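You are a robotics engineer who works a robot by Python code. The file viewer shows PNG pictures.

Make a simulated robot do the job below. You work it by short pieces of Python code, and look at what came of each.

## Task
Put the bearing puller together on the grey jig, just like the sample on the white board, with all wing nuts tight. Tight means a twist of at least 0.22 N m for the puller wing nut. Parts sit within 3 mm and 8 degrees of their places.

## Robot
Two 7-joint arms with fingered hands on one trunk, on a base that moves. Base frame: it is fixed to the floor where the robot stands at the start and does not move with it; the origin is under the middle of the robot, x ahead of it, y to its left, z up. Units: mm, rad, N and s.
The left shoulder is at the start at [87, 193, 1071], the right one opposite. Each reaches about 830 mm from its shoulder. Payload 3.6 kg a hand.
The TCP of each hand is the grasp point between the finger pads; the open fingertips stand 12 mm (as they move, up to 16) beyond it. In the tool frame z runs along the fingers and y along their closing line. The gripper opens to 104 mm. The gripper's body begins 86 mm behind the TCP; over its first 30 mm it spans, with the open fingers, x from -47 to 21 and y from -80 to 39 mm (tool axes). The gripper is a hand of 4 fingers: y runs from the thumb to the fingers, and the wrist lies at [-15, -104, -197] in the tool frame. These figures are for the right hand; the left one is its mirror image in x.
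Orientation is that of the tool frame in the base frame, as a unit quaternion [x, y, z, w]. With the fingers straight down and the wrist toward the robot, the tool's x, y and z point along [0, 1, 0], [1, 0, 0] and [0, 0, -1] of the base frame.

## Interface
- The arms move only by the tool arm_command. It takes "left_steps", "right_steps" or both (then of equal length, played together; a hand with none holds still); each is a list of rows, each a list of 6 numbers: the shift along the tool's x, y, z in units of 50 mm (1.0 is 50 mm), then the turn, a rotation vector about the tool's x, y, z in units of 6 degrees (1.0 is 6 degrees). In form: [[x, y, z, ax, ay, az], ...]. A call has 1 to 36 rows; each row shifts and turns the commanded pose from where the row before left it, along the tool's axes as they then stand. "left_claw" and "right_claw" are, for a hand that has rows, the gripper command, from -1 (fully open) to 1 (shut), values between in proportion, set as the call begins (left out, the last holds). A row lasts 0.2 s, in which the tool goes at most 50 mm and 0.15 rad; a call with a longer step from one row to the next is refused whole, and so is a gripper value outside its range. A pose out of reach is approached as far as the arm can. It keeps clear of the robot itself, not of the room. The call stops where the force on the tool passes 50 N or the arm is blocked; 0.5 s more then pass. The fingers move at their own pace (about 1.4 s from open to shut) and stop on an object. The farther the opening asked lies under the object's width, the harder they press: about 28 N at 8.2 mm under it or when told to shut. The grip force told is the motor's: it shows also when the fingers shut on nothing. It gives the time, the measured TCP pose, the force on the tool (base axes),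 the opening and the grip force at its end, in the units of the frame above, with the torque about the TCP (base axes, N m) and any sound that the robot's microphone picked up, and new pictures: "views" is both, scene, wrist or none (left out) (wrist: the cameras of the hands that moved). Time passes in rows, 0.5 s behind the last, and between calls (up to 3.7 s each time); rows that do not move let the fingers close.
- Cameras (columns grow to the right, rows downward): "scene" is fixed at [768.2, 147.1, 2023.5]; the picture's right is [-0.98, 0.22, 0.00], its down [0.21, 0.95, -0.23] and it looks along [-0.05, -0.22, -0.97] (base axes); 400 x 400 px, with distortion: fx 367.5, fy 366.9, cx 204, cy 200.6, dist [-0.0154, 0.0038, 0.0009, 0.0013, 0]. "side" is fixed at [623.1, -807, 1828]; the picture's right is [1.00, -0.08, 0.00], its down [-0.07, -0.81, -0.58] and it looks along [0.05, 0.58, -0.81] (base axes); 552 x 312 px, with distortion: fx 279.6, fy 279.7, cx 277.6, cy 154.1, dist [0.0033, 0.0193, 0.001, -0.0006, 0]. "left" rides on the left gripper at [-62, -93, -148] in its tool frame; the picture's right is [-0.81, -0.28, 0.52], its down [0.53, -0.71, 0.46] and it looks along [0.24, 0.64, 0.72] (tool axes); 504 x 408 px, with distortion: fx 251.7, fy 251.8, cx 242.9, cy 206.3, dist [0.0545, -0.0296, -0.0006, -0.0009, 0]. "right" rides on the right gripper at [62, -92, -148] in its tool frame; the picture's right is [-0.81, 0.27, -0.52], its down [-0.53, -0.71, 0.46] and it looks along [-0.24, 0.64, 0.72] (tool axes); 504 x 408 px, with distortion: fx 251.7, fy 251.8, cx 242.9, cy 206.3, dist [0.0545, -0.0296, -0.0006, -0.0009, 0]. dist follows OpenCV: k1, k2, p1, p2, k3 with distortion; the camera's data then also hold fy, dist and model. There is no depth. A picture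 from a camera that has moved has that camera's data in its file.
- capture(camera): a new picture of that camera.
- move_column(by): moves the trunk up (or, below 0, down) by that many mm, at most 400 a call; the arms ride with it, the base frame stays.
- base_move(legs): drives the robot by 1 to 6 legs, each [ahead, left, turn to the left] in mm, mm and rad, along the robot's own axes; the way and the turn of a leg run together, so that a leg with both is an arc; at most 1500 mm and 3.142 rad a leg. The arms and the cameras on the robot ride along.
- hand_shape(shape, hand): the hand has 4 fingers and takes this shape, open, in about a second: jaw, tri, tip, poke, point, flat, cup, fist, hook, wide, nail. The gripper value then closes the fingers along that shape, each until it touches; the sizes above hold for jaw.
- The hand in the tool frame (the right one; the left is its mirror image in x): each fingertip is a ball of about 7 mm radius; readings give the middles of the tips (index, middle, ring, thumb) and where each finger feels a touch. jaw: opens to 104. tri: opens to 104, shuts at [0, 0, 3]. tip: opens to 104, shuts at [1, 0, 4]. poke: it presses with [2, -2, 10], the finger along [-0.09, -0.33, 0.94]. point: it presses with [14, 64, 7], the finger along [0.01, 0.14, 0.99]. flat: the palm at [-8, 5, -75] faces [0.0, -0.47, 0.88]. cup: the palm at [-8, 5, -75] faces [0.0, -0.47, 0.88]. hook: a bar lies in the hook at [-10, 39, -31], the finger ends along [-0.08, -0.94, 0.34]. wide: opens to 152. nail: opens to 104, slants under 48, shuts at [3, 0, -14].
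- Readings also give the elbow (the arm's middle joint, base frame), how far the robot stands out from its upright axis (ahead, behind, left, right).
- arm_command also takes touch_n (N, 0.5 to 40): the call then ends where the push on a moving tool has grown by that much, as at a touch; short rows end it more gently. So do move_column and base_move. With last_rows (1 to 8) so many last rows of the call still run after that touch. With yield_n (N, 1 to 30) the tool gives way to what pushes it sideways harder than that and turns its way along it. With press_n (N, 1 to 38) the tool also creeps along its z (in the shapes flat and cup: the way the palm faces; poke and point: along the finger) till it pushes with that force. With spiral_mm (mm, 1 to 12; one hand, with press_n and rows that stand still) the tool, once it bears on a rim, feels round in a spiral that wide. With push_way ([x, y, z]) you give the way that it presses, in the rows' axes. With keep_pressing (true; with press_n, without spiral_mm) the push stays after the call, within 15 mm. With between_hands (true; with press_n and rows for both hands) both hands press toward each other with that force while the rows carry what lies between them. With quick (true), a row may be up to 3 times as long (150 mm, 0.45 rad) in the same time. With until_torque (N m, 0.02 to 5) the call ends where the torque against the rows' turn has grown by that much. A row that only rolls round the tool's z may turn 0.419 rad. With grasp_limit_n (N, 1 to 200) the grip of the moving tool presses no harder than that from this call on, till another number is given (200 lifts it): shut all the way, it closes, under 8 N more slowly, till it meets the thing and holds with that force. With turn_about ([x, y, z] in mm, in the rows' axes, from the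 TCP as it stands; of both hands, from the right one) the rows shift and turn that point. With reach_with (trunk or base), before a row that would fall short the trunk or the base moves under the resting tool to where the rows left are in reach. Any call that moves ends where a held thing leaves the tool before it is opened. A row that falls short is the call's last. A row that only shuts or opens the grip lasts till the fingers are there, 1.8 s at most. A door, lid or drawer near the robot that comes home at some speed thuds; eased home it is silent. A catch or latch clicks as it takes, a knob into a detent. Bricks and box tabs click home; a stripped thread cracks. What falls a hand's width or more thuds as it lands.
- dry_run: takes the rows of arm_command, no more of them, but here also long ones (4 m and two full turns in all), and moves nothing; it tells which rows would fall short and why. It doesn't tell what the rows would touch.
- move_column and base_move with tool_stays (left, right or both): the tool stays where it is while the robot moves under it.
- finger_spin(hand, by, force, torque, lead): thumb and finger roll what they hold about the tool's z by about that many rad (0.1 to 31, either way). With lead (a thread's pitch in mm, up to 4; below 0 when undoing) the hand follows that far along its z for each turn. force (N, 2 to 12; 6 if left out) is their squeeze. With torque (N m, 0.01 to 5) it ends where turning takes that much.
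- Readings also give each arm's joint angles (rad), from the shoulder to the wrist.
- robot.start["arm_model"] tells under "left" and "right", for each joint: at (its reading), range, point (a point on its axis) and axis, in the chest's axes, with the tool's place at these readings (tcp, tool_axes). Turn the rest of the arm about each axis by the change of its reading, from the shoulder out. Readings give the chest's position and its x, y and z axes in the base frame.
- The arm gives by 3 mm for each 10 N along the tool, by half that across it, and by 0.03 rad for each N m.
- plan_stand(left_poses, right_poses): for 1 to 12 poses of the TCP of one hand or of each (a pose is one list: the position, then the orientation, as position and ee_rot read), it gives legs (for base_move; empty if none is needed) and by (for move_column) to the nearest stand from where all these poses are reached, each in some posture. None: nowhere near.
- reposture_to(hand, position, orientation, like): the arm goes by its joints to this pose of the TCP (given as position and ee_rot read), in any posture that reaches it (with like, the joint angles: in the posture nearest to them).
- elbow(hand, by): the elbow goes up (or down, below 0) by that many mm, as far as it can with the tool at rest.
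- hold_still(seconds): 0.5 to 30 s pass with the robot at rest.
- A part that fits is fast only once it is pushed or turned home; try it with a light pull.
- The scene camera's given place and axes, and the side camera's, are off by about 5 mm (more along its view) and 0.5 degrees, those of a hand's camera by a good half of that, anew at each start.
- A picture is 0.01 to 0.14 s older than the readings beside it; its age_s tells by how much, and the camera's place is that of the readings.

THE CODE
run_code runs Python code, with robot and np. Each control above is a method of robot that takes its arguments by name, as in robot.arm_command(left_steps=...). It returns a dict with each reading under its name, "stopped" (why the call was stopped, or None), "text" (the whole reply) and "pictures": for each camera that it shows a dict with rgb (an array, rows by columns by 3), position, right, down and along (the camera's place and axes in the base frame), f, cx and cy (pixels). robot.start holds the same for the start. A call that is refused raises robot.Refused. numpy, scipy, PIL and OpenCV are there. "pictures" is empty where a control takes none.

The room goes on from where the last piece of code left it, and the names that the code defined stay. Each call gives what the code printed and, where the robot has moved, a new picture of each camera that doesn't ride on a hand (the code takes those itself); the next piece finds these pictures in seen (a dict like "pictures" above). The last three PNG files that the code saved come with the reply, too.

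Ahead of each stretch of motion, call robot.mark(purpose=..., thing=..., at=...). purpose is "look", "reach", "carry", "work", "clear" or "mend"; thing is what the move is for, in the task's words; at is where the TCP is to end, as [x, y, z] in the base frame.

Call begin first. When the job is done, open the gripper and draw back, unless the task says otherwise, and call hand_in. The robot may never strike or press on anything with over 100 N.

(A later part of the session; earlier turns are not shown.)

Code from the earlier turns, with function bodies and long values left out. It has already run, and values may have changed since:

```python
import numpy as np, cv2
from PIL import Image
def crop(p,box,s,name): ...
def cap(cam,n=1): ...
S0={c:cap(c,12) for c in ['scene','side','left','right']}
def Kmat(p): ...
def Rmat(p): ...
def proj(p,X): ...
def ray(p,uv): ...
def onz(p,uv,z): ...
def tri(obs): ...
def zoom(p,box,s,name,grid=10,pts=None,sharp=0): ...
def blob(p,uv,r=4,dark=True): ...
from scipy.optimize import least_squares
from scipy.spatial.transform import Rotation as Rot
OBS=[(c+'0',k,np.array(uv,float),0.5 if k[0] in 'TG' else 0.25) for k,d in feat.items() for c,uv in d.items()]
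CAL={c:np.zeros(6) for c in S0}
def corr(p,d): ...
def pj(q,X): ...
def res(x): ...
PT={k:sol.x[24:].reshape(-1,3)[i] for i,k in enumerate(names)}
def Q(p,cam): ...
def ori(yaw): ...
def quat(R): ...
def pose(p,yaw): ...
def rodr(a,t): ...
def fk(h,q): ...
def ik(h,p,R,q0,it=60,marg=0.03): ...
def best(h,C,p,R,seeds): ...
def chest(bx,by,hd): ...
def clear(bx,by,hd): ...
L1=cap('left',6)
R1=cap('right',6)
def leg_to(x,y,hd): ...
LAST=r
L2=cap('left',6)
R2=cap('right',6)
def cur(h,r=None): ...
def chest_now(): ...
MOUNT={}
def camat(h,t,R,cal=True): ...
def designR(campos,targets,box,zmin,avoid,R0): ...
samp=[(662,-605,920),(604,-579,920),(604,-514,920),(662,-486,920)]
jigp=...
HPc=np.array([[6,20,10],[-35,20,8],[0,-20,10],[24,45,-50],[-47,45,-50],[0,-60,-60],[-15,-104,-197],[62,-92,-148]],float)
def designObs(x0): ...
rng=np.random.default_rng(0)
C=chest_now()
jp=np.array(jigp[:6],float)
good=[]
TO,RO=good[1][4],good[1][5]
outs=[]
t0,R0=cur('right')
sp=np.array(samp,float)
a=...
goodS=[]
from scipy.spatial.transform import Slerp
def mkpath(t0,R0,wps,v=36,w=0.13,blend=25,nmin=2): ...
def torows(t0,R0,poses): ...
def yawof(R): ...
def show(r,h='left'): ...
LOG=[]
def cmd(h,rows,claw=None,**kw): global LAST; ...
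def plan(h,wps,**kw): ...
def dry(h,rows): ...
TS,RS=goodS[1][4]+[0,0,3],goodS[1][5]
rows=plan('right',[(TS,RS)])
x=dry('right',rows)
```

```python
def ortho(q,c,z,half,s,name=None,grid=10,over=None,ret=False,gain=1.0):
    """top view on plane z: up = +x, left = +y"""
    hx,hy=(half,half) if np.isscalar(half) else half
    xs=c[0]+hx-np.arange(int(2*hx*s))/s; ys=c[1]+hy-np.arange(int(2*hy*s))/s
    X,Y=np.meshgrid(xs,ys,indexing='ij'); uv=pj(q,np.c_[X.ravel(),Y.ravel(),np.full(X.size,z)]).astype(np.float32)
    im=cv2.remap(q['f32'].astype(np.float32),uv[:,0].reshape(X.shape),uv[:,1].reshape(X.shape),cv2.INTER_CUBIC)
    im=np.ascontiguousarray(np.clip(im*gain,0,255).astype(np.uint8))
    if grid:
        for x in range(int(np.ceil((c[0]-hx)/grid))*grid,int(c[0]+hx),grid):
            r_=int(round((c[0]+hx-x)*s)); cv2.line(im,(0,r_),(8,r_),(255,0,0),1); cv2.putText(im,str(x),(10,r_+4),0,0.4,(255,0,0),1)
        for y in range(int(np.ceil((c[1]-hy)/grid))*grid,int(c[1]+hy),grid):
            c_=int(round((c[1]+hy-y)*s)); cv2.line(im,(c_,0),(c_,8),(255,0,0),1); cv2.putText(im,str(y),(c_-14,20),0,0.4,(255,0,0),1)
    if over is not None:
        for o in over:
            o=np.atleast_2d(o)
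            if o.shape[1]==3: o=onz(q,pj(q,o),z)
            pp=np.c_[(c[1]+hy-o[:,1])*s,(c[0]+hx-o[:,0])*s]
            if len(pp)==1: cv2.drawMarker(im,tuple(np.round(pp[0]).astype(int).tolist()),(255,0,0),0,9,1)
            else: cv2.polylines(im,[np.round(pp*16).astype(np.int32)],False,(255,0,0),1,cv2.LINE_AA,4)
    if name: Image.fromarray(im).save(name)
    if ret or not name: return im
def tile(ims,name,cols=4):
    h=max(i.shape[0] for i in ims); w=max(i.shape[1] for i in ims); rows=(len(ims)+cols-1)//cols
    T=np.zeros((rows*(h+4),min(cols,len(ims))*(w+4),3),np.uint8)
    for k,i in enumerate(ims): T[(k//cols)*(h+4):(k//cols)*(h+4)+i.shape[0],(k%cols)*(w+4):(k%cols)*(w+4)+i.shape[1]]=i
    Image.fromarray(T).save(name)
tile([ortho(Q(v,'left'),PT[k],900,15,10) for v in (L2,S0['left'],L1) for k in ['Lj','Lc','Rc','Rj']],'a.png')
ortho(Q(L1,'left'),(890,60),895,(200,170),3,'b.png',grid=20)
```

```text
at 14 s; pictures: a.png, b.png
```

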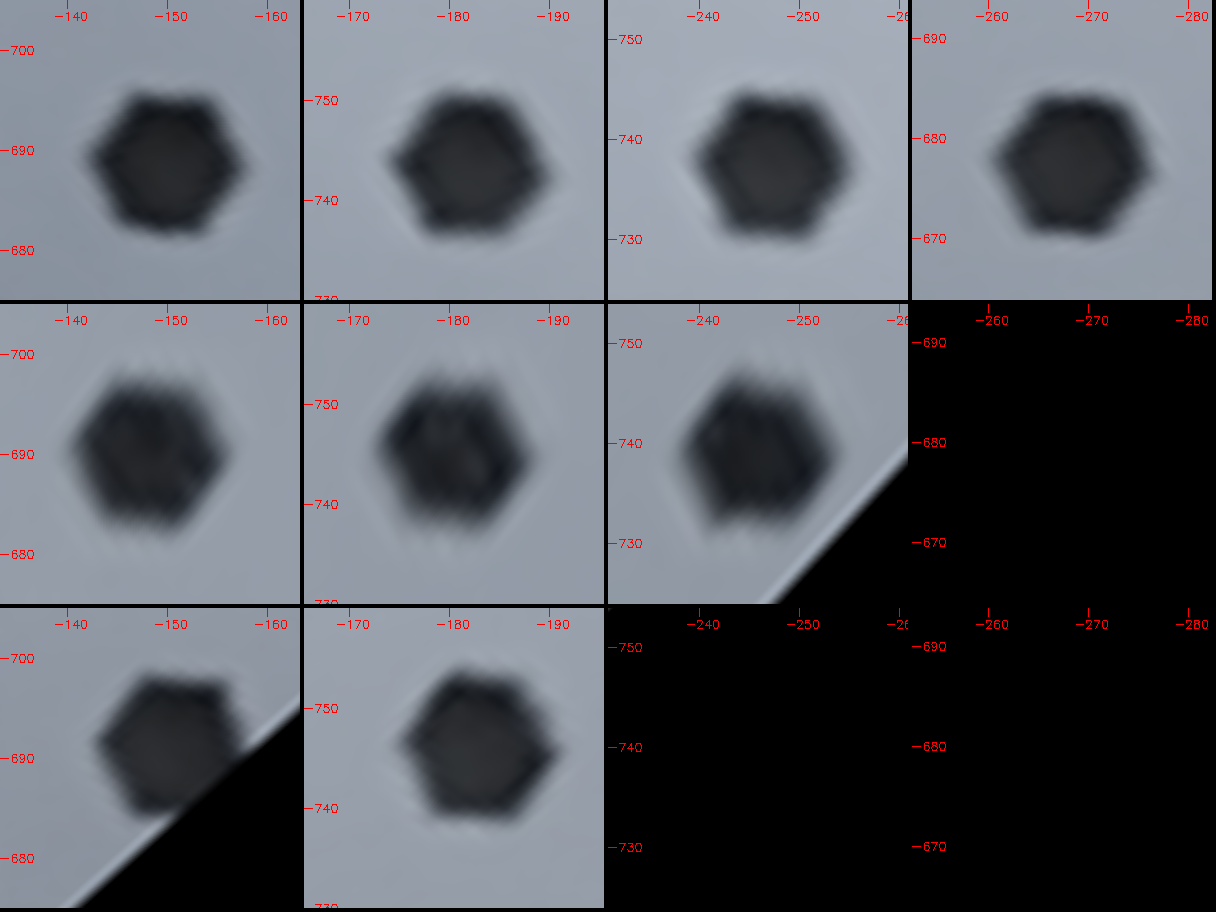

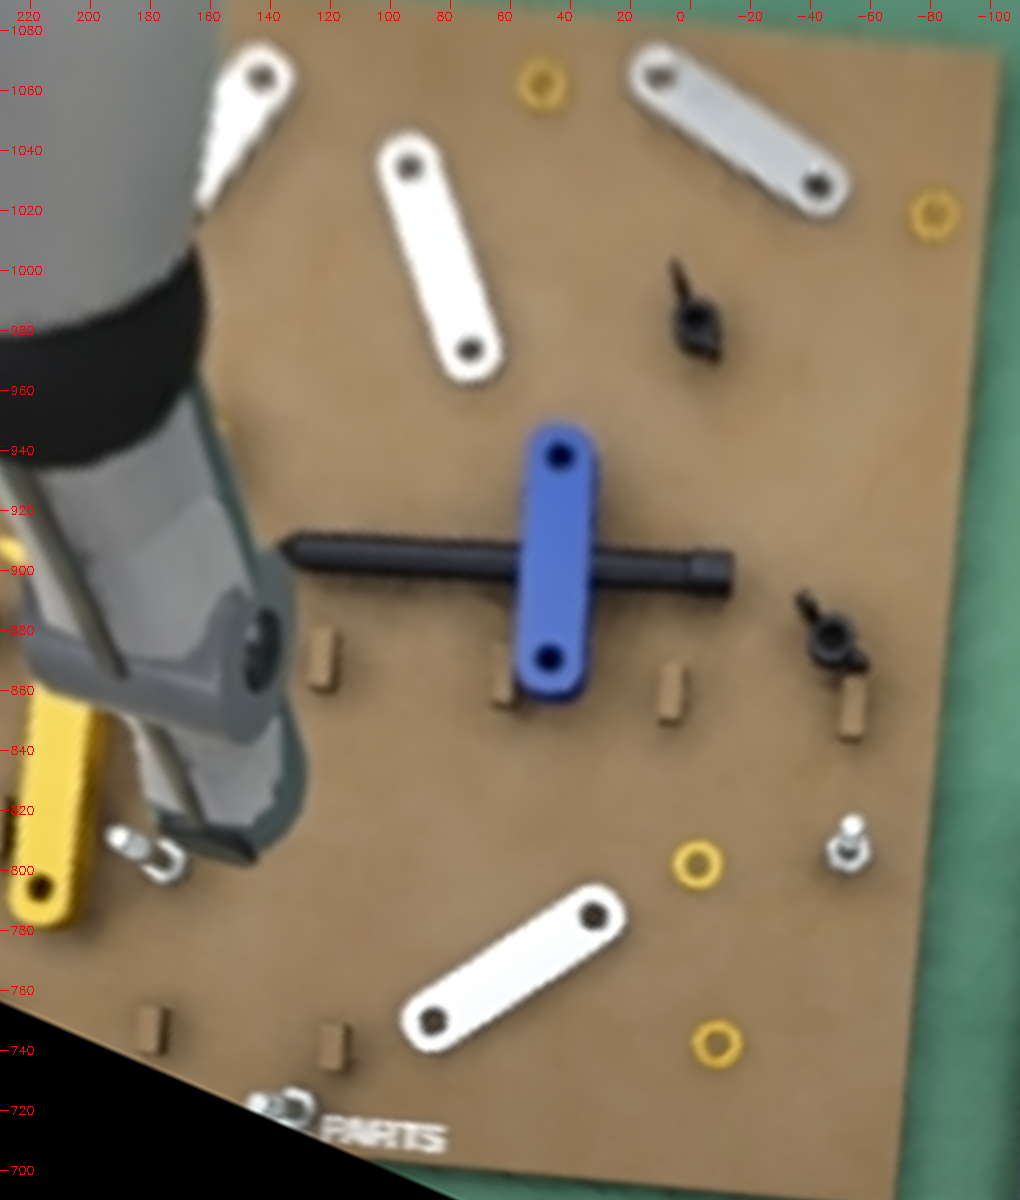

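```python
def claw(op): return float(np.clip(1-2*op/104,-1,1))
B1=np.array([805.5,-51.5])
robot.mark(purpose='reach',thing='first bolt',at=[float(B1[0]),float(B1[1]),965])
r=robot.hand_shape(shape='tip',hand='left'); LAST=r; show(r); print(r['left_fingertips'])
tl,Rl=cur('left'); tr,Rr=cur('right')
pl=mkpath(tl,Rl,[((*B1,965),ori(-45))]); pr=mkpath(tr,Rr,[((655,-505,1008),Slerp([0,1],Rot.from_matrix([Rr,RO]))(0.5).as_matrix()),(TO,RO)],v=20,w=0.07)
n=max(len(pl),len(pr)); rl=torows(tl,Rl,pl); rr=torows(tr,Rr,pr)
rl+=[[0.]*6]*(n-len(rl)); rr+=[[0.]*6]*(n-len(rr))
x=robot.dry_run(left_steps=rl,right_steps=rr); print(n,x['text'])
if 'every row is in reach' in x['text']:
    r=robot.arm_command(left_steps=rl,right_steps=rr,left_claw=claw(34)); LAST=r; show(r); show(r,'right'); print(r['left_fingertips'],r['left_joint angles'],r['left_elbow'])
    L3=cap('left',8); R4=cap('right',10); zoom(L3,(0,0,504,408),2.4,'a.png',grid=50); zoom(R4,(0,0,504,408),2.4,'b.png',grid=50)
```

```text
left t 14.8 [ 786.6 -181.  1258.9] yaw -31.7 tilt [-0.06  0.1 ] F [-0.2, 0.6, -0.3] T [0.04, -0.05, 0.0] open 97.7 grip 0.2 | 
[[-0.7, 57.7, 2.2], [8.6, -3.5, -43.6], [25.1, -7.2, -51.7], [0.2, -59.0, 1.5]]
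11 every row is in reach
left fingertips at the last pose, as now bent (base frame): [[847.0, -93.0, 963.0], [810.0, -42.0, 1009.0], [819.0, -29.0, 1017.0], [764.0, -9.0, 963.0]]
right fingertips at the last pose, as now bent (base frame): [[675.0, -414.0, 1003.0], [682.0, -430.0, 1005.0], [687.0, -444.0, 1011.0], [653.0, -433.0, 992.0]]
left t 17.5 [807.2 -51.  964.7] yaw -44.8 tilt [0.11 0.04] F [-0.8, 0.4, 0.0] T [0.02, -0.02, -0.01] open 31.4 grip 0.0 | left joints allow a turn about the tool's z of: [3.491, -2.269] / right joints allow a turn about the tool's z of: [2.269, -1.92]
right t 17.5 [ 664.2 -427.2  999.2] yaw 28.4 tilt [25.01  3.28] F [0.2, 0.0, -0.3] T [-0.03, 0.01, -0.02] open 13.0 grip 0.1 | left joints allow a turn about the tool's z of: [3.491, -2.269] / right joints allow a turn about the tool's z of: [2.269, -1.92]
[[0.3, 24.3, 3.7], [8.7, -3.3, -46.7], [25.4, -6.5, -55.4], [-0.2, -24.7, 3.3]] [1.389, 1.412, -1.089, 2.161, 1.073, -0.969, 0.618] [635.0, 300.5, 1179.3]
at 17 s; pictures: scene, side, a.png, b.png
```

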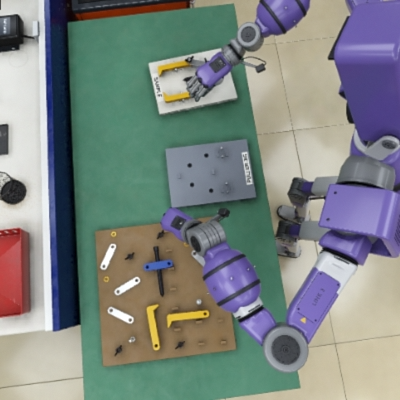

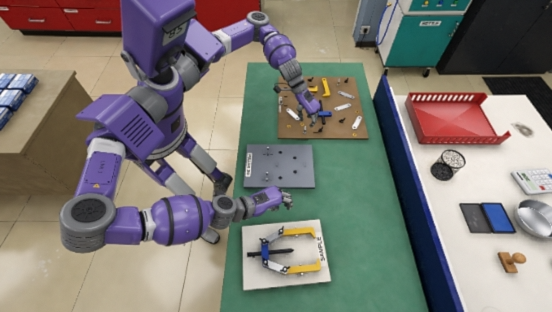

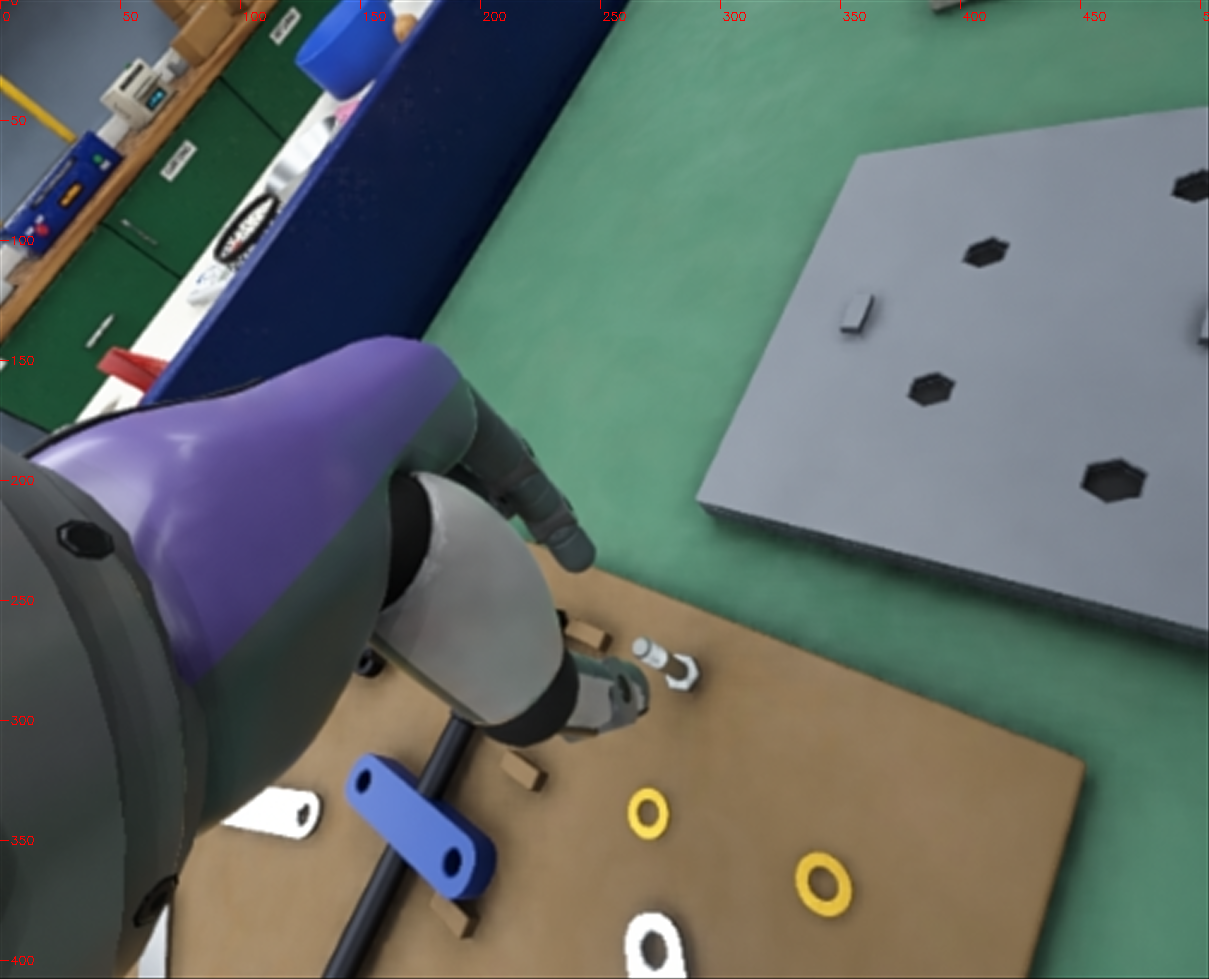

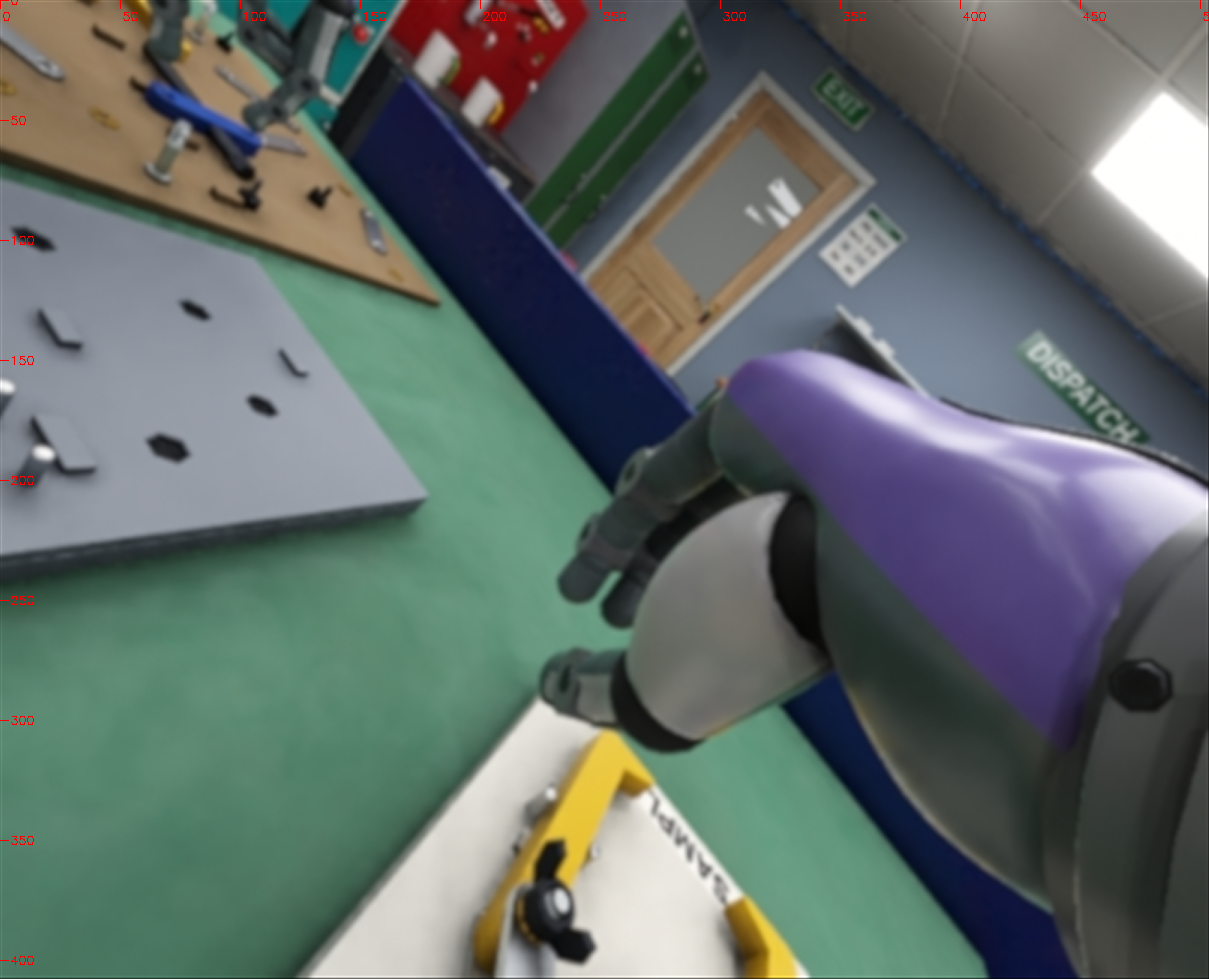

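```python
from scipy.ndimage import map_coordinates, gaussian_filter1d
def circ(r,n=36,c=(0,0),a0=0,a1=360):
    a=np.radians(np.linspace(a0,a1,n,endpoint=(a1-a0)<360)); N=np.c_[np.cos(a),np.sin(a)]; return N*r+np.array(c),N
def hexo(af,n=5):  # a flat faces +x
    Pp=[];N=[]
    for k in range(6):
        a=np.radians(60*k); nn=np.array([np.cos(a),np.sin(a)]); tt=np.array([-nn[1],nn[0]])
        for s in np.linspace(-.7,.7,n): Pp.append(nn*af/2+tt*s*af*0.2887); N.append(nn)
    return np.array(Pp),np.array(N)
def hexline(c,af,th,z):
    a=np.radians(th+30+60*np.arange(7)); return np.c_[c[0]+af/1.732*np.cos(a),c[1]+af/1.732*np.sin(a),np.full(7,z)]
def circline(c,r,z):
    a=np.linspace(0,2*np.pi,41); return np.c_[c[0]+r*np.cos(a),c[1]+r*np.sin(a),np.full(41,z)]
def chan(q,mode):
    f=q['f32']
    if mode=='g': return f.mean(2)
    if mode=='y': return (f[...,0]+f[...,1])/2
    if mode=='b': return f[...,2]
    if mode=='r': return f[...,0]
def fitout(q,outl,z,x0,pol,rngs=(3,1.5,1.2),mode='g',fit_th=False,fit_r=True,gmin=4,dbg=False):
    """pol=+1: brighter outside. x0=(x,y,theta deg)"""
    Pp,N=outl; g=chan(q,mode); x=np.array([x0[0],x0[1],np.radians(x0[2]) if len(x0)>2 else 0,0.])
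    for rg in rngs:
        Rz=rodr([0,0,1],x[2])[:2,:2]; Pw=(Pp+N*x[3])@Rz.T+x[:2]; Nw=N@Rz.T
        s=np.arange(-rg-.6,rg+.61,0.1); W=Pw[:,None,:]+s[None,:,None]*Nw[:,None,:]
        uv=pj(q,np.c_[W.reshape(-1,2),np.full(W.shape[0]*W.shape[1],z)])
        ok=((uv[:,0]>1)&(uv[:,0]<g.shape[1]-2)&(uv[:,1]>1)&(uv[:,1]<g.shape[0]-2)).reshape(W.shape[:2]).all(1)
        prof=map_coordinates(g,[uv[:,1],uv[:,0]],order=3,mode='nearest').reshape(W.shape[:2])
        d=gaussian_filter1d(prof,2.5,axis=1,order=1)*10*np.reshape(pol,(-1,1)); d[:,:6]=0; d[:,-6:]=0
        k=d.argmax(1); m=d.max(1); ok&=(m>gmin)&(k>6)&(k<len(s)-7)
        if ok.sum()<max(5,0.3*len(Pp)): return None
        off=np.array([ (lambda w:(w*s[max(kk-8,0):kk+9]).sum()/max(w.sum(),1e-9))(np.clip(d[i,max(kk-8,0):kk+9]-0.6*m[i],0,None)) for i,kk in enumerate(k)])
        rel=Pw-x[:2]; J=np.c_[Nw,(-rel[:,1]*Nw[:,0]+rel[:,0]*Nw[:,1])*fit_th,np.ones(len(Pp))*fit_r]
        w=ok*np.minimum(1,m/np.median(m[ok])); w0=w.copy()
        for it in range(6):
            dx=np.linalg.solve((J*w[:,None]).T@J+1e-6*np.eye(4),(J*w[:,None]).T@off); e=off-J@dx; w=w0/(1+(e/0.3)**2)
        x+=dx
    return dict(xy=x[:2],th=np.degrees(x[2]),dr=x[3],rms=float(np.median(np.abs(e[ok]))),n=int(ok.sum()))
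VIEWS={'scene0':('scene',S0['scene']),'side0':('side',S0['side']),'left0':('left',S0['left']),'right0':('right',S0['right']),
 'L1':('left',L1),'L2':('left',L2),'L3':('left',L3),'R1':('right',R1),'R2':('right',R2),'R4':('right',R4)}
vis={'left0':'Lj Lc Rc W1 W2 S1a S1b S2a Xa Xb J1','right0':'Lj Lc Rc Rj W1 W2 S1a S1b Xa Xb J1','L1':'Lc W1 W2 W3 W4 S1a S1b S2a S2b S3a S3b S4a Xa Xb J1','L2':'Lj Lc Rc Rj W4 S2a S2b S4a Xb Xa','L3':'Lj Lc Rc W1 W2 Xa Xb S1a','R1':'Lj Lc Rc Rj W3 S3a S3b','R2':'Rc Rj','R4':'Lj Lc Rc Rj'}
def findfeat(q,k,X):
    if k in('Lj','Lc','Rc','Rj'): return fitout(q,hexo(14),X[2],(X[0],X[1],-5.4),1,rngs=(4,2,1.5))
    if k[0]=='W': return fitout(q,circ(8),X[2],X[:2],-1,rngs=(3.5,2,1.5),mode='y',gmin=2)
    return fitout(q,circ(4.4),X[2],X[:2],1,rngs=(3.2,2,1.5),mode='b' if k[0] in 'SX' else 'r')
OBS2=[o for o in OBS if not(o[0] in vis and o[1] in vis[o[0]].split())]
for v,ks in vis.items():
    q=Q(VIEWS[v][1],VIEWS[v][0]); s=v
    for k in ks.split():
        f=findfeat(q,k,PT[k])
        if f is None: s+=f' {k}:none'; continue
        s+=f" {k}:{(f['xy']-PT[k][:2]).round(1)},{f['dr']:.1f},{f['rms']:.2f}"
        if f['rms']<0.4 and abs(f['dr'])<0.9: OBS2.append((v,k,pj(q,np.r_[f['xy'],PT[k][2]])[0],0.15))
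    print(s)
```

```text
left0 Lj:[0.1 0.1],-0.2,0.13 Lc:[ 0.1 -0. ],-0.4,0.22 Rc:[ 0.2 -0.1],-0.3,0.15 W1:[ 0.3 -0.2],-0.3,0.11 W2:[0.2 0.2],-0.3,0.20 S1a:[-0.2  0.2],-0.2,0.30 S1b:[-0.1  0.2],-0.1,0.20 S2a:[0.2 0.6],-0.8,0.36 Xa:[-0.4  0.2],-0.1,0.11 Xb:[-0.4 -0. ],-0.2,0.10 J1:[-0. -0.],-0.8,0.10
right0 Lj:[-0.1 -0.1],-1.2,0.30 Lc:[-0.  0.],-1.6,0.30 Rc:[0.1 0.1],-1.5,0.26 Rj:[-0.  -0.1],-1.3,0.27 W1:[-0.3  0.1],0.4,0.41 W2:[0.2 0.2],0.2,0.50 S1a:[-0.5 -0. ],-0.8,0.19 S1b:[-0.4 -0.3],-0.8,0.21 Xa:[-0.3 -0.4],-0.6,0.09 Xb:[-1.  -0.4],-0.7,0.39 J1:[-0.2 -0.3],-0.7,0.10
L1 Lc:[ 1.1 -2.5],-0.1,0.13 W1:[ 1.4 -2.7],-0.3,0.10 W2:[ 1.7 -2.5],-0.3,0.10 W3:[ 2.3 -2.2],-0.2,0.18 W4:[ 1.9 -1.9],-0.1,0.19 S1a:[ 1.4 -2.3],0.2,0.10 S1b:[ 1.2 -2.4],0.2,0.10 S2a:[ 1.3 -2.2],-0.7,0.22 S2b:[ 1.5 -2.7],-0.4,0.21 S3a:[ 1.1 -1.7],-0.3,0.21 S3b:[ 1.6 -2.6],-0.4,0.17 S4a:[ 2.2 -2. ],0.1,0.19 Xa:[ 1.8 -2.7],-0.1,0.09 Xb:[ 1.5 -2.5],-0.4,0.10 J1:[ 1.5 -2.2],-0.2,0.10
L2 Lj:[-1.4 -1.6],-0.3,0.07 Lc:[-1.6 -1.6],-0.3,0.17 Rc:[-1.6 -1.5],-0.2,0.09 Rj:[-1.5 -1.3],-0.2,0.10 W4:[-2.1 -4. ],-0.4,0.24 S2a:[-2.3 -3.5],-0.0,0.18 S2b:[-2.5 -4. ],0.1,0.12 S4a:[-2.5 -3.9],-0.0,0.31 Xb:[-2.  -3.8],-0.1,0.10 Xa:[-1.6 -3.7],0.1,0.02
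L3 Lj:[0.1 2. ],-0.1,0.05 Lc:[-0.2  2.2],-0.2,0.07 Rc:[-0.2  2.4],-0.3,0.10 W1:[-0.   0.7],-0.2,0.04 W2:[-0.5  0.8],-0.2,0.04 Xa:[-1.7 -0.3],0.1,0.06 Xb:[-2.2  0.1],0.1,0.08 S1a:[-0.7  0.4],0.2,0.07
R1 Lj:[-0.8 -0.4],-0.7,0.09 Lc:[-1.1 -0.4],-0.9,0.11 Rc:[-1.1 -0.4],-0.9,0.08 Rj:[-1.1 -0.2],-0.8,0.08 W3:[-0.3 -0.8],0.4,0.53 S3a:[-0.7 -0.6],-0.8,0.20 S3b:[-0.4 -1.7],-0.7,0.02
R2 Rc:[-4.   0.1],-0.9,0.12 Rj:[-3.4  0.3],-0.7,0.10
R4 Lj:[-1.1 -5.2],-0.6,0.21 Lc:[-1.6 -5. ],-1.0,0.43 Rc:[-1.5 -4.6],-0.8,0.29 Rj:[-0.7 -4.1],-0.5,0.14
at 17 s; pictures: none, as the robot has not moved
```

```python
from scipy.sparse import lil_matrix
OBS2=[(v,k,uv,(0.3 if VIEWS[v][0]=='right' and s==0.15 else (0.12 if s==0.15 else s*1.3))) for v,k,uv,s in OBS2]
for v,ks in vis.items():
    if VIEWS[v][0]!='right': continue
    q=Q(VIEWS[v][1],'right')
    for k in ks.split():
        if any(o[0]==v and o[1]==k for o in OBS2): continue
        f=findfeat(q,k,PT[k])
        if f is not None and f['rms']<0.55: OBS2.append((v,k,pj(q,np.r_[f['xy'],PT[k][2]])[0],0.3))
GROUPS=[['Lj','Lc','Rc','Rj','G1','G2','G3','G4'],['S1a','S1b','S2a','S2b','S3a','S3b','S4a','S4b'],['W1','W2','W3','W4'],['Xa','Xb'],['J1','J2'],['T1','T2','T3','T4']]
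DV={}
def bundle(extra=None,verbose=True):
    global PT,CAL
    names=sorted({o[1] for o in OBS2}); vs=[v for v in VIEWS if VIEWS[v][0] in('left','right')]; cams=['scene','side','left','right']
    byv={v:([names.index(o[1]) for o in OBS2 if o[0]==v],np.array([o[2] for o in OBS2 if o[0]==v]),np.array([o[3] for o in OBS2 if o[0]==v])) for v in VIEWS}
    nv=len(vs)
    def res(x):
        D=x[:24].reshape(4,6); E=x[24:24+6*nv].reshape(nv,6); X=x[24+6*nv:].reshape(-1,3); r=[]
        for v,(c,p) in VIEWS.items():
            idx,uv,s=byv[v]
            if not idx: continue
            q=corr(p,D[cams.index(c)]+(E[vs.index(v)] if v in vs else 0)); r.append(((pj(q,X[idx])-uv)/s[:,None]).ravel())
        for i,c in enumerate(cams):
            f=1 if c in('scene','side') else .55
            r+=[D[i,:3]/(np.array([3,3,6])*f),D[i,3:]/(0.006*f)]
        r+=[(E[:,:3]/0.5).ravel(),(E[:,3:]/0.0015).ravel()]
        for g in GROUPS:
            z=X[[names.index(k) for k in g if k in names],2]; r.append((z-z.mean())/0.15)
        if extra: r.append(extra(D,{k:X[i] for i,k in enumerate(names)}))
        return np.concatenate(r)
    x0=np.r_[np.concatenate([CAL[c] for c in cams]),np.concatenate([DV.get(v,np.zeros(6)) for v in vs]),np.concatenate([PT[k] for k in names])]
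    sol=least_squares(res,x0,loss='soft_l1',f_scale=1.5,x_scale='jac',max_nfev=40); x=sol.x
    cov=np.linalg.inv(sol.jac.T@sol.jac); sdv=np.sqrt(np.diag(cov))
    for i,c in enumerate(cams): CAL[c]=x[6*i:6*i+6]; print(c,CAL[c][:3].round(1),np.degrees(CAL[c][3:]).round(2),'+-',sdv[6*i:6*i+3].round(1))
    for i,v in enumerate(vs):
        DV[v]=x[24+6*i:30+6*i]
        if verbose: print(v,DV[v][:3].round(1),np.degrees(DV[v][3:]).round(2))
    for i,k in enumerate(names): PT[k]=x[24+6*nv:].reshape(-1,3)[i]
    print('rms',np.sqrt(np.mean(res(x)**2)).round(2),'Lj sd',sdv[24+6*nv:].reshape(-1,3)[names.index('Lj')].round(2))
    print({k:PT[k].round(1).tolist() for k in names})
    print([(a,b,np.linalg.norm(PT[a]-PT[b]).round(2)) for a,b in [('S1a','S1b'),('S2a','S2b'),('S3a','S3b'),('S4a','S4b'),('Xa','Xb'),('Lc','Rc'),('Lj','Lc'),('Rj','Rc'),('Lj','Rj'),('G1','G2'),('G2','G3')]])
bundle()
def QV(v): c,p=VIEWS[v]; return corr(p,CAL[c]+DV.get(v,0))
q=QV('L3'); tile([ortho(q,B1,897.8,14,16,grid=5),ortho(q,B1,934,14,16,grid=5)],'a.png'); zoom(L3,(215,205,305,315),10,'b.png')
```

```text
scene [-2.  -1.5 -4.8] [ 0.28 -0.45  0.25] +- [3.1 2.9 2.4]
side [-0.3  0.9 -1.6] [-0.43  0.21  0.2 ] +- [2.5 2.6 3. ]
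left [-1.1  0.1 -1.8] [-0.1   0.3   0.12] +- [1.  1.1 1.3]
right [-2.3 -3.2  2. ] [ 0.21 -0.17  0.2 ] +- [1.4 1.2 1.4]
left0 [ 0.1 -0.1  0.1] [-0.    0.05 -0.04]
right0 [ 0.   0.3 -0. ] [-0.07 -0.04  0.01]
L1 [0.1 0.6 0.3] [-0.01 -0.    0.05]
L2 [-0.4 -0.3 -0.4] [-0.01 -0.09  0.01]
L3 [ 0.  -0.1 -0.1] [0.01 0.09 0.  ]
R1 [ 0.1 -0.   0.1] [ 0.03  0.03 -0.05]
R2 [ 0.1 -0.3  0.1] [0.09 0.03 0.08]
R4 [-0.4 -0.1 -0.1] [-0.01 -0.05  0.  ]
rms 0.47 Lj sd [0.83 0.94 1.63]
{'G1': [825.7, -120.6, 897.0], 'G2': [557.6, -94.2, 897.0], 'G3': [538.6, -292.8, 897.0], 'G4': [805.8, -318.4, 897.0], 'J1': [794.2, 215.5, 904.0], 'J2': [951.3, 271.0, 904.0], 'Lc': [747.3, -179.8, 897.0], 'Lj': [692.2, -147.3, 897.0], 'Rc': [741.0, -245.3, 897.0], 'Rj': [680.7, -266.7, 896.9], 'S1a': [786.2, 35.6, 894.0], 'S1b': [751.4, 89.4, 894.0], 'S2a': [975.2, 76.6, 894.0], 'S2b': [1035.9, 96.8, 894.0], 'S3a': [1028.9, -39.6, 894.0], 'S3b': [1065.4, 13.4, 894.0], 'S4a': [1065.6, 145.9, 894.0], 'S4b': [1013.9, 184.7, 894.0], 'T1': [689.0, -63.1, 888.4], 'T2': [1076.4, -100.6, 888.4], 'T3': [1115.0, 295.5, 888.4], 'T4': [727.7, 332.9, 888.4], 'W1': [743.7, -5.2, 891.7], 'W2': [803.8, 1.2, 891.7], 'W3': [1020.7, -78.8, 891.7], 'W4': [1065.4, 52.4, 891.7], 'Xa': [868.7, 48.7, 903.9], 'Xb': [934.8, 45.0, 903.9]}
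[('S1a', 'S1b', np.float64(64.08)), ('S2a', 'S2b', np.float64(63.97)), ('S3a', 'S3b', np.float64(64.26)), ('S4a', 'S4b', np.float64(64.63)), ('Xa', 'Xb', np.float64(66.2)), ('Lc', 'Rc', np.float64(65.89)), ('Lj', 'Lc', np.float64(63.99)), ('Rj', 'Rc', np.float64(63.97)), ('Lj', 'Rj', np.float64(119.97)), ('G1', 'G2', np.float64(269.42)), ('G2', 'G3', np.float64(199.54))]
at 17 s; pictures: a.png, b.png
```

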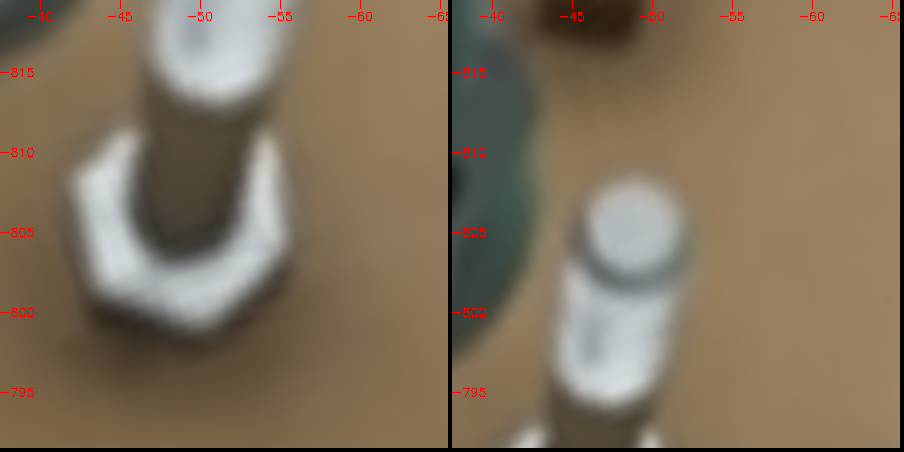

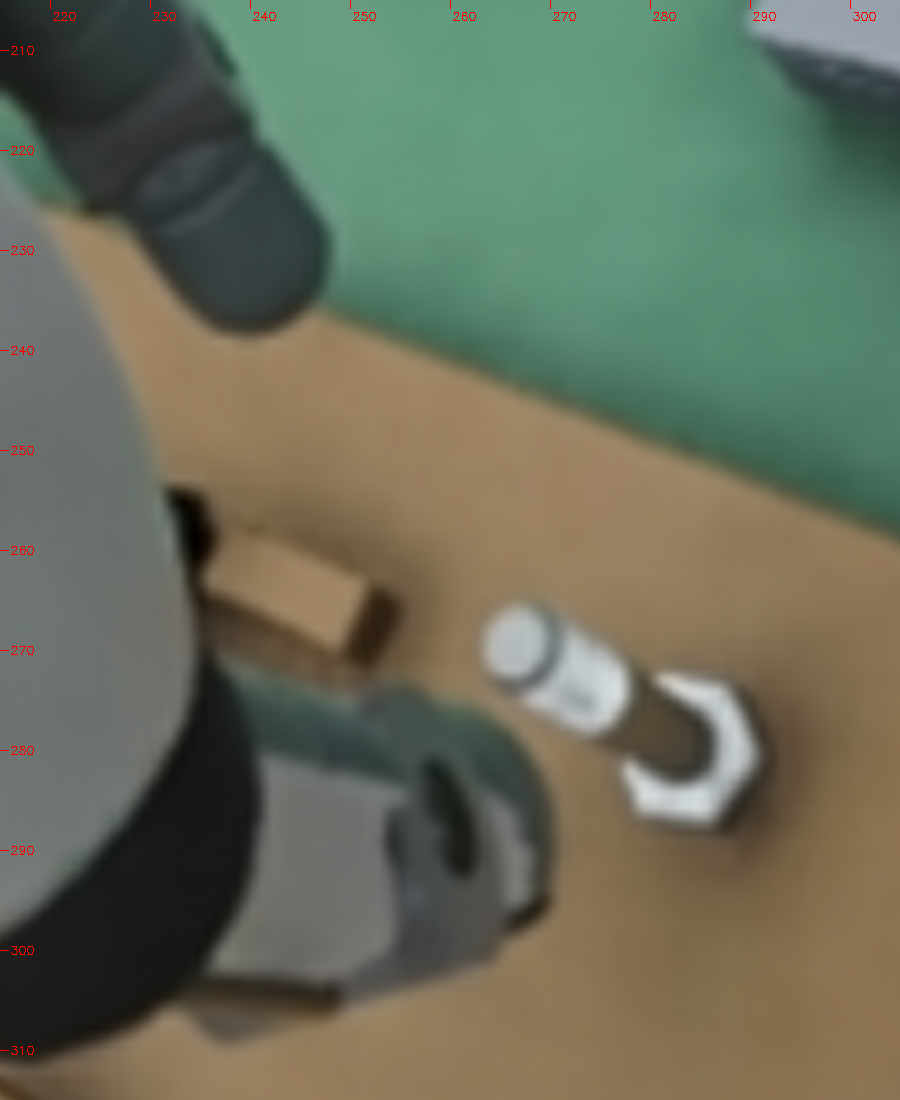

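```python
def toolcam(d=None):
    p=dict(S0['left']); p['position']=MOUNT['left'][0]; p['right'],p['down'],p['along']=MOUNT['left'][1]; return corr(p,CAL['left'] if d is None else d)
# index tip silhouette circle in the picture
g=chan(L3,'g'); pts=[]
for a in np.radians(np.arange(-35,140,8)):
    s=np.arange(5,12,0.05); pr=map_coordinates(g,[230.2+s*np.sin(a),239.6+s*np.cos(a)],order=3); k=np.gradient(pr).argmax(); pts.append((239.6+s[k]*np.cos(a),230.2+s[k]*np.sin(a)))
pts=np.array(pts); cf=least_squares(lambda x:np.hypot(*(pts-x[:2]).T)-x[2],[239.6,230.2,8.3]).x; print(cf, pj(toolcam(),np.array([0.3,24.3,3.7])),pj(toolcam(np.zeros(6)),np.array([0.3,24.3,3.7])))
DIMS=[('S1a','S1b',64),('S2a','S2b',64),('S3a','S3b',64),('S4a','S4b',64),('Xa','Xb',66),('Lc','Rc',66),('Lj','Lc',64),('Rj','Rc',64),('Lj','Rj',120)]
TIPOBS=[(np.array([0.3,24.3,3.7]),cf[:2])]
def extra(D,X):
    r=[(np.linalg.norm(X[a]-X[b])-d)/0.1 for a,b,d in DIMS]
    for t,uv in TIPOBS: r+=list((pj(toolcam(D[2]),t)[0]-uv)/0.8)
    return np.array(r)
bundle(extra,verbose=False)
q=QV('L3'); ZB=PT['Lj'][2]-6; print(pj(toolcam(),TIPOBS[0][0]))
Pp,N=hexo(13)
for th0 in (0,15,30,45):
    f=fitout(q,(Pp,N),ZB+5.3,(808,-49.2,th0),-1,rngs=(2,1.2,1,1),mode='b',fit_th=True,gmin=12); print(f)
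```

```text
[239.78972373 230.33946666   8.21795637] [[238.25359214 229.78822135]] [[238.08232061 230.56904287]]
scene [-2.1 -1.5 -5.5] [ 0.28 -0.45  0.26] +- [3.2 2.9 1.9]
side [-0.3  0.8 -1.7] [-0.4   0.22  0.2 ] +- [2.5 2.6 2.8]
left [-2.  -0.4 -2.3] [-0.11  0.32  0.11] +- [0.7 0.6 1.2]
right [-1.7 -3.8  1.5] [ 0.2  -0.18  0.21] +- [1.1 1.  1.3]
rms 0.47 Lj sd [0.76 0.64 1.18]
{'G1': [825.9, -120.5, 898.0], 'G2': [557.8, -94.1, 898.0], 'G3': [538.9, -292.7, 898.0], 'G4': [805.9, -318.3, 898.0], 'J1': [794.4, 215.6, 905.0], 'J2': [951.5, 271.0, 905.1], 'Lc': [747.5, -179.6, 898.0], 'Lj': [692.3, -147.2, 898.0], 'Rc': [741.2, -245.3, 897.9], 'Rj': [680.9, -266.6, 897.9], 'S1a': [786.4, 35.7, 895.0], 'S1b': [751.6, 89.5, 895.0], 'S2a': [975.3, 76.6, 895.0], 'S2b': [1036.0, 96.8, 895.0], 'S3a': [1029.1, -39.4, 895.0], 'S3b': [1065.3, 13.4, 895.0], 'S4a': [1065.5, 146.0, 895.1], 'S4b': [1014.5, 184.6, 895.0], 'T1': [689.2, -63.0, 889.4], 'T2': [1076.5, -100.5, 889.4], 'T3': [1115.2, 295.4, 889.4], 'T4': [727.9, 332.9, 889.4], 'W1': [743.9, -5.1, 892.7], 'W2': [804.0, 1.3, 892.7], 'W3': [1020.8, -78.7, 892.7], 'W4': [1065.4, 52.4, 892.7], 'Xa': [868.9, 48.8, 904.9], 'Xb': [934.8, 45.0, 905.0]}
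[('S1a', 'S1b', np.float64(64.02)), ('S2a', 'S2b', np.float64(63.99)), ('S3a', 'S3b', np.float64(64.01)), ('S4a', 'S4b', np.float64(64.01)), ('Xa', 'Xb', np.float64(66.03)), ('Lc', 'Rc', np.float64(65.97)), ('Lj', 'Lc', np.float64(63.99)), ('Rj', 'Rc', np.float64(63.99)), ('Lj', 'Rj', np.float64(120.0)), ('G1', 'G2', np.float64(269.33)), ('G2', 'G3', np.float64(199.49))]
[[239.31720262 230.28949368]]
{'xy': array([807.03279161, -48.89885968]), 'th': np.float64(-18.62782974252001), 'dr': np.float64(-0.28442570756425595), 'rms': 0.07204973171155842, 'n': 25}
{'xy': array([807.03041841, -48.89520868]), 'th': np.float64(40.50314184569568), 'dr': np.float64(-0.2809502005502461), 'rms': 0.08521165561177657, 'n': 24}
{'xy': array([807.03140094, -48.89875715]), 'th': np.float64(41.23235283823408), 'dr': np.float64(-0.28496938321644644), 'rms': 0.07158410383457986, 'n': 25}
{'xy': array([807.03201034, -48.89885994]), 'th': np.float64(41.270164691930184), 'dr': np.float64(-0.28472333377888887), 'rms': 0.07004046507183853, 'n': 25}
at 17 s; pictures: none, as the robot has not moved
```

```python
ZJ=898.0; ZB=892.0
PIN=np.array([-0.5,0,3.7])
def go(wps,claw_op=None,h='left',check=True,v=36,w=0.13,blend=25,tail=0,**kw):
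    rows=plan(h,wps,v=v,w=w,blend=blend)+[[0.]*6]*tail
    if check:
        x=robot.dry_run(**{h+'_steps':rows})
        if 'every row is in reach' not in x['text']: print('NOT RUN',x['text']); raise RuntimeError('reach')
    return cmd(h,rows,None if claw_op is None else claw(claw_op),**kw)
def fl(p): return [round(float(x),1) for x in p]
Z=[[0.]*6]
R=ori(-50); tg=np.array([807.0,-48.9,915])-R@PIN
robot.mark(purpose='reach',thing='first bolt',at=fl(tg))
go([(tg+[0,0,25],R),(tg,R)],26,v=16,touch_n=None) if False else go([(tg+[0,0,25],R),(tg,R)],26,v=16)
print('err',(cur('left')[0]-tg).round(1))
La=cap('left',4); zoom(La,(205,205,305,315),8,'a.png',pts=pj(Q(La,'left'),np.array([[807,-48.9,z] for z in (897.3,915,932)])))
```

```text
left t 18.9 [806.9 -47.7 916.8] yaw -50.0 tilt [-0.07 -0.15] F [0.0, 0.6, -0.1] T [0.02, 0.0, 0.03] open 23.7 grip 0.1 | left joints allow a turn about the tool's z of: [3.316, -2.443]
err [-0.5  0.9 -1.9]
at 19 s; pictures: scene, side, a.png
```

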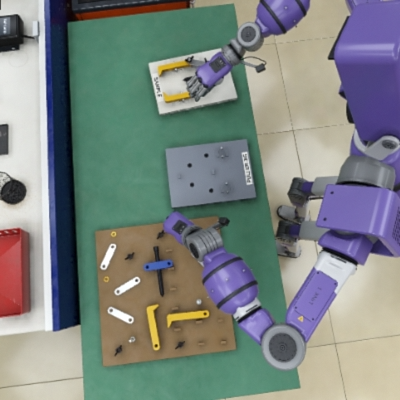

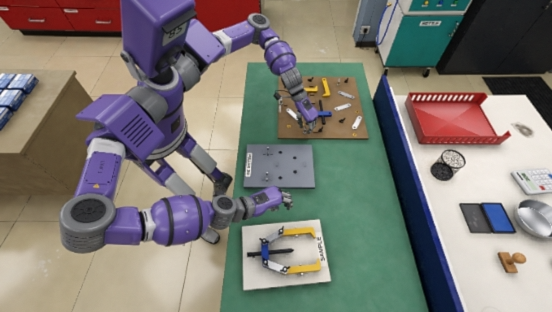

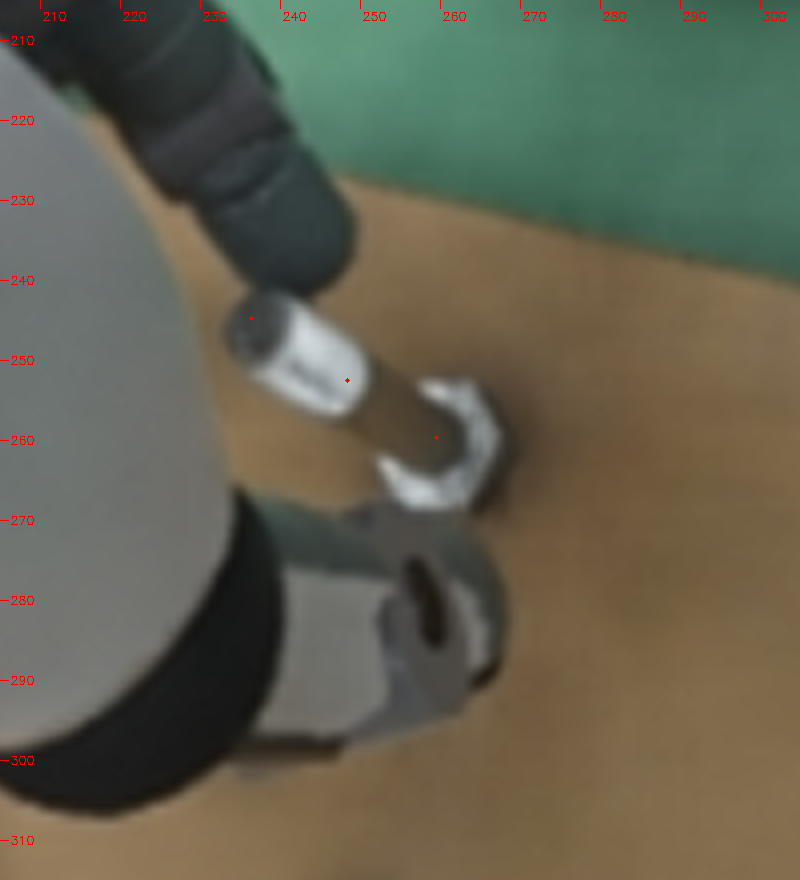

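```python
r=cmd('left',Z,claw=1,grasp_limit_n=20); print(r['left_fingertips'])
Lb=cap('left',6); zoom(Lb,(205,205,305,315),8,'a.png',pts=pj(Q(Lb,'left'),np.array([[807,-48.9,z] for z in (897.3,915,932)])))
Rb=cap('right',10); zoom(Rb,(30,10,130,100),8,'b.png',sharp=0.6)
```

```text
left t 20.6 [806.8 -47.8 917.1] yaw -50.0 tilt [-0.07 -0.15] F [0.8, 0.0, 0.4] T [0.02, -0.04, 0.01] open 1.0 grip 11.4 | left joints allow a turn about the tool's z of: [3.316, -2.443]
[[-0.4, 7.7, 4.2], [8.7, -2.5, -53.1], [24.5, -6.8, -60.5], [-0.2, -9.2, 3.0]]
at 21 s; pictures: scene, side, a.png, b.png
```

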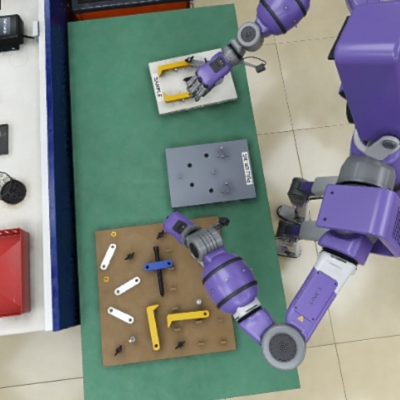

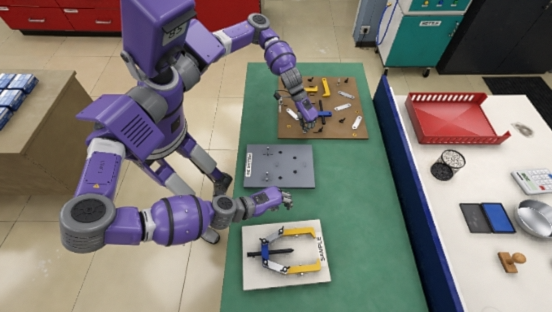

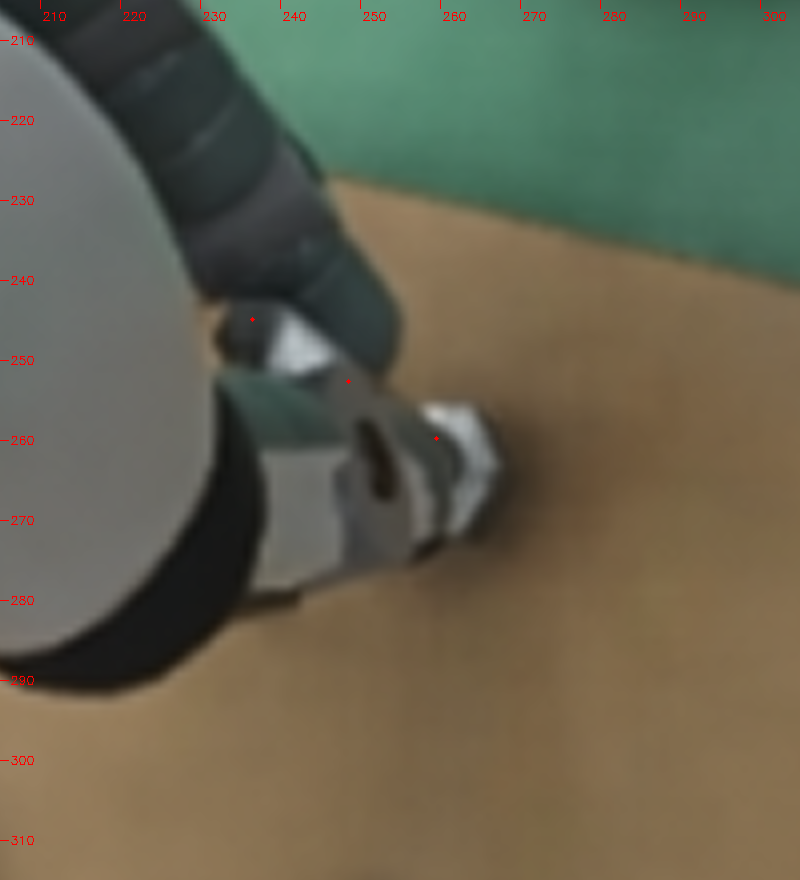

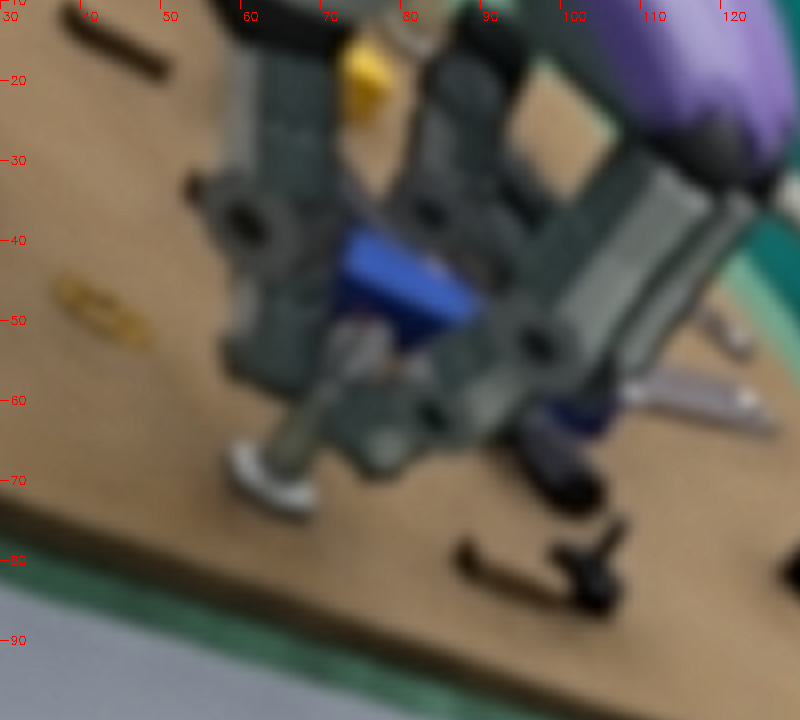

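```python
t,R=cur('left'); Rp=ori(-36.8); HB=np.array([-0.3,-3,25.0])
tg=np.r_[PT['Rc'][:2],ZJ+7]-Rp@HB
robot.mark(purpose='carry',thing='first bolt',at=fl(tg-[0,0,13]))
go([(t+[0,0,30],R),(tg+[0,0,22],Rp),(tg,Rp)],v=30,blend=18)
print(LAST['left_fingertips'])
Lc_=cap('left',6); Rc_=cap('right',10); zoom(Lc_,(215,220,300,300),10,'a.png'); zoom(Rc_,(70,110,160,190),10,'b.png',sharp=0.6)
```

```text
left t 23.0 [ 742.4 -246.3  932.4] yaw -37.1 tilt [ 0.15 -0.05] F [-0.5, 0.1, -0.6] T [0.01, 0.03, 0.0] open 1.4 grip 11.8 | left joints allow a turn about the tool's z of: [3.84, -1.92]
[[-0.4, 7.7, 4.2], [8.2, -2.0, -57.5], [25.9, -3.9, -64.6], [-0.2, -9.2, 3.0]]
at 23 s; pictures: scene, side, a.png, b.png
```

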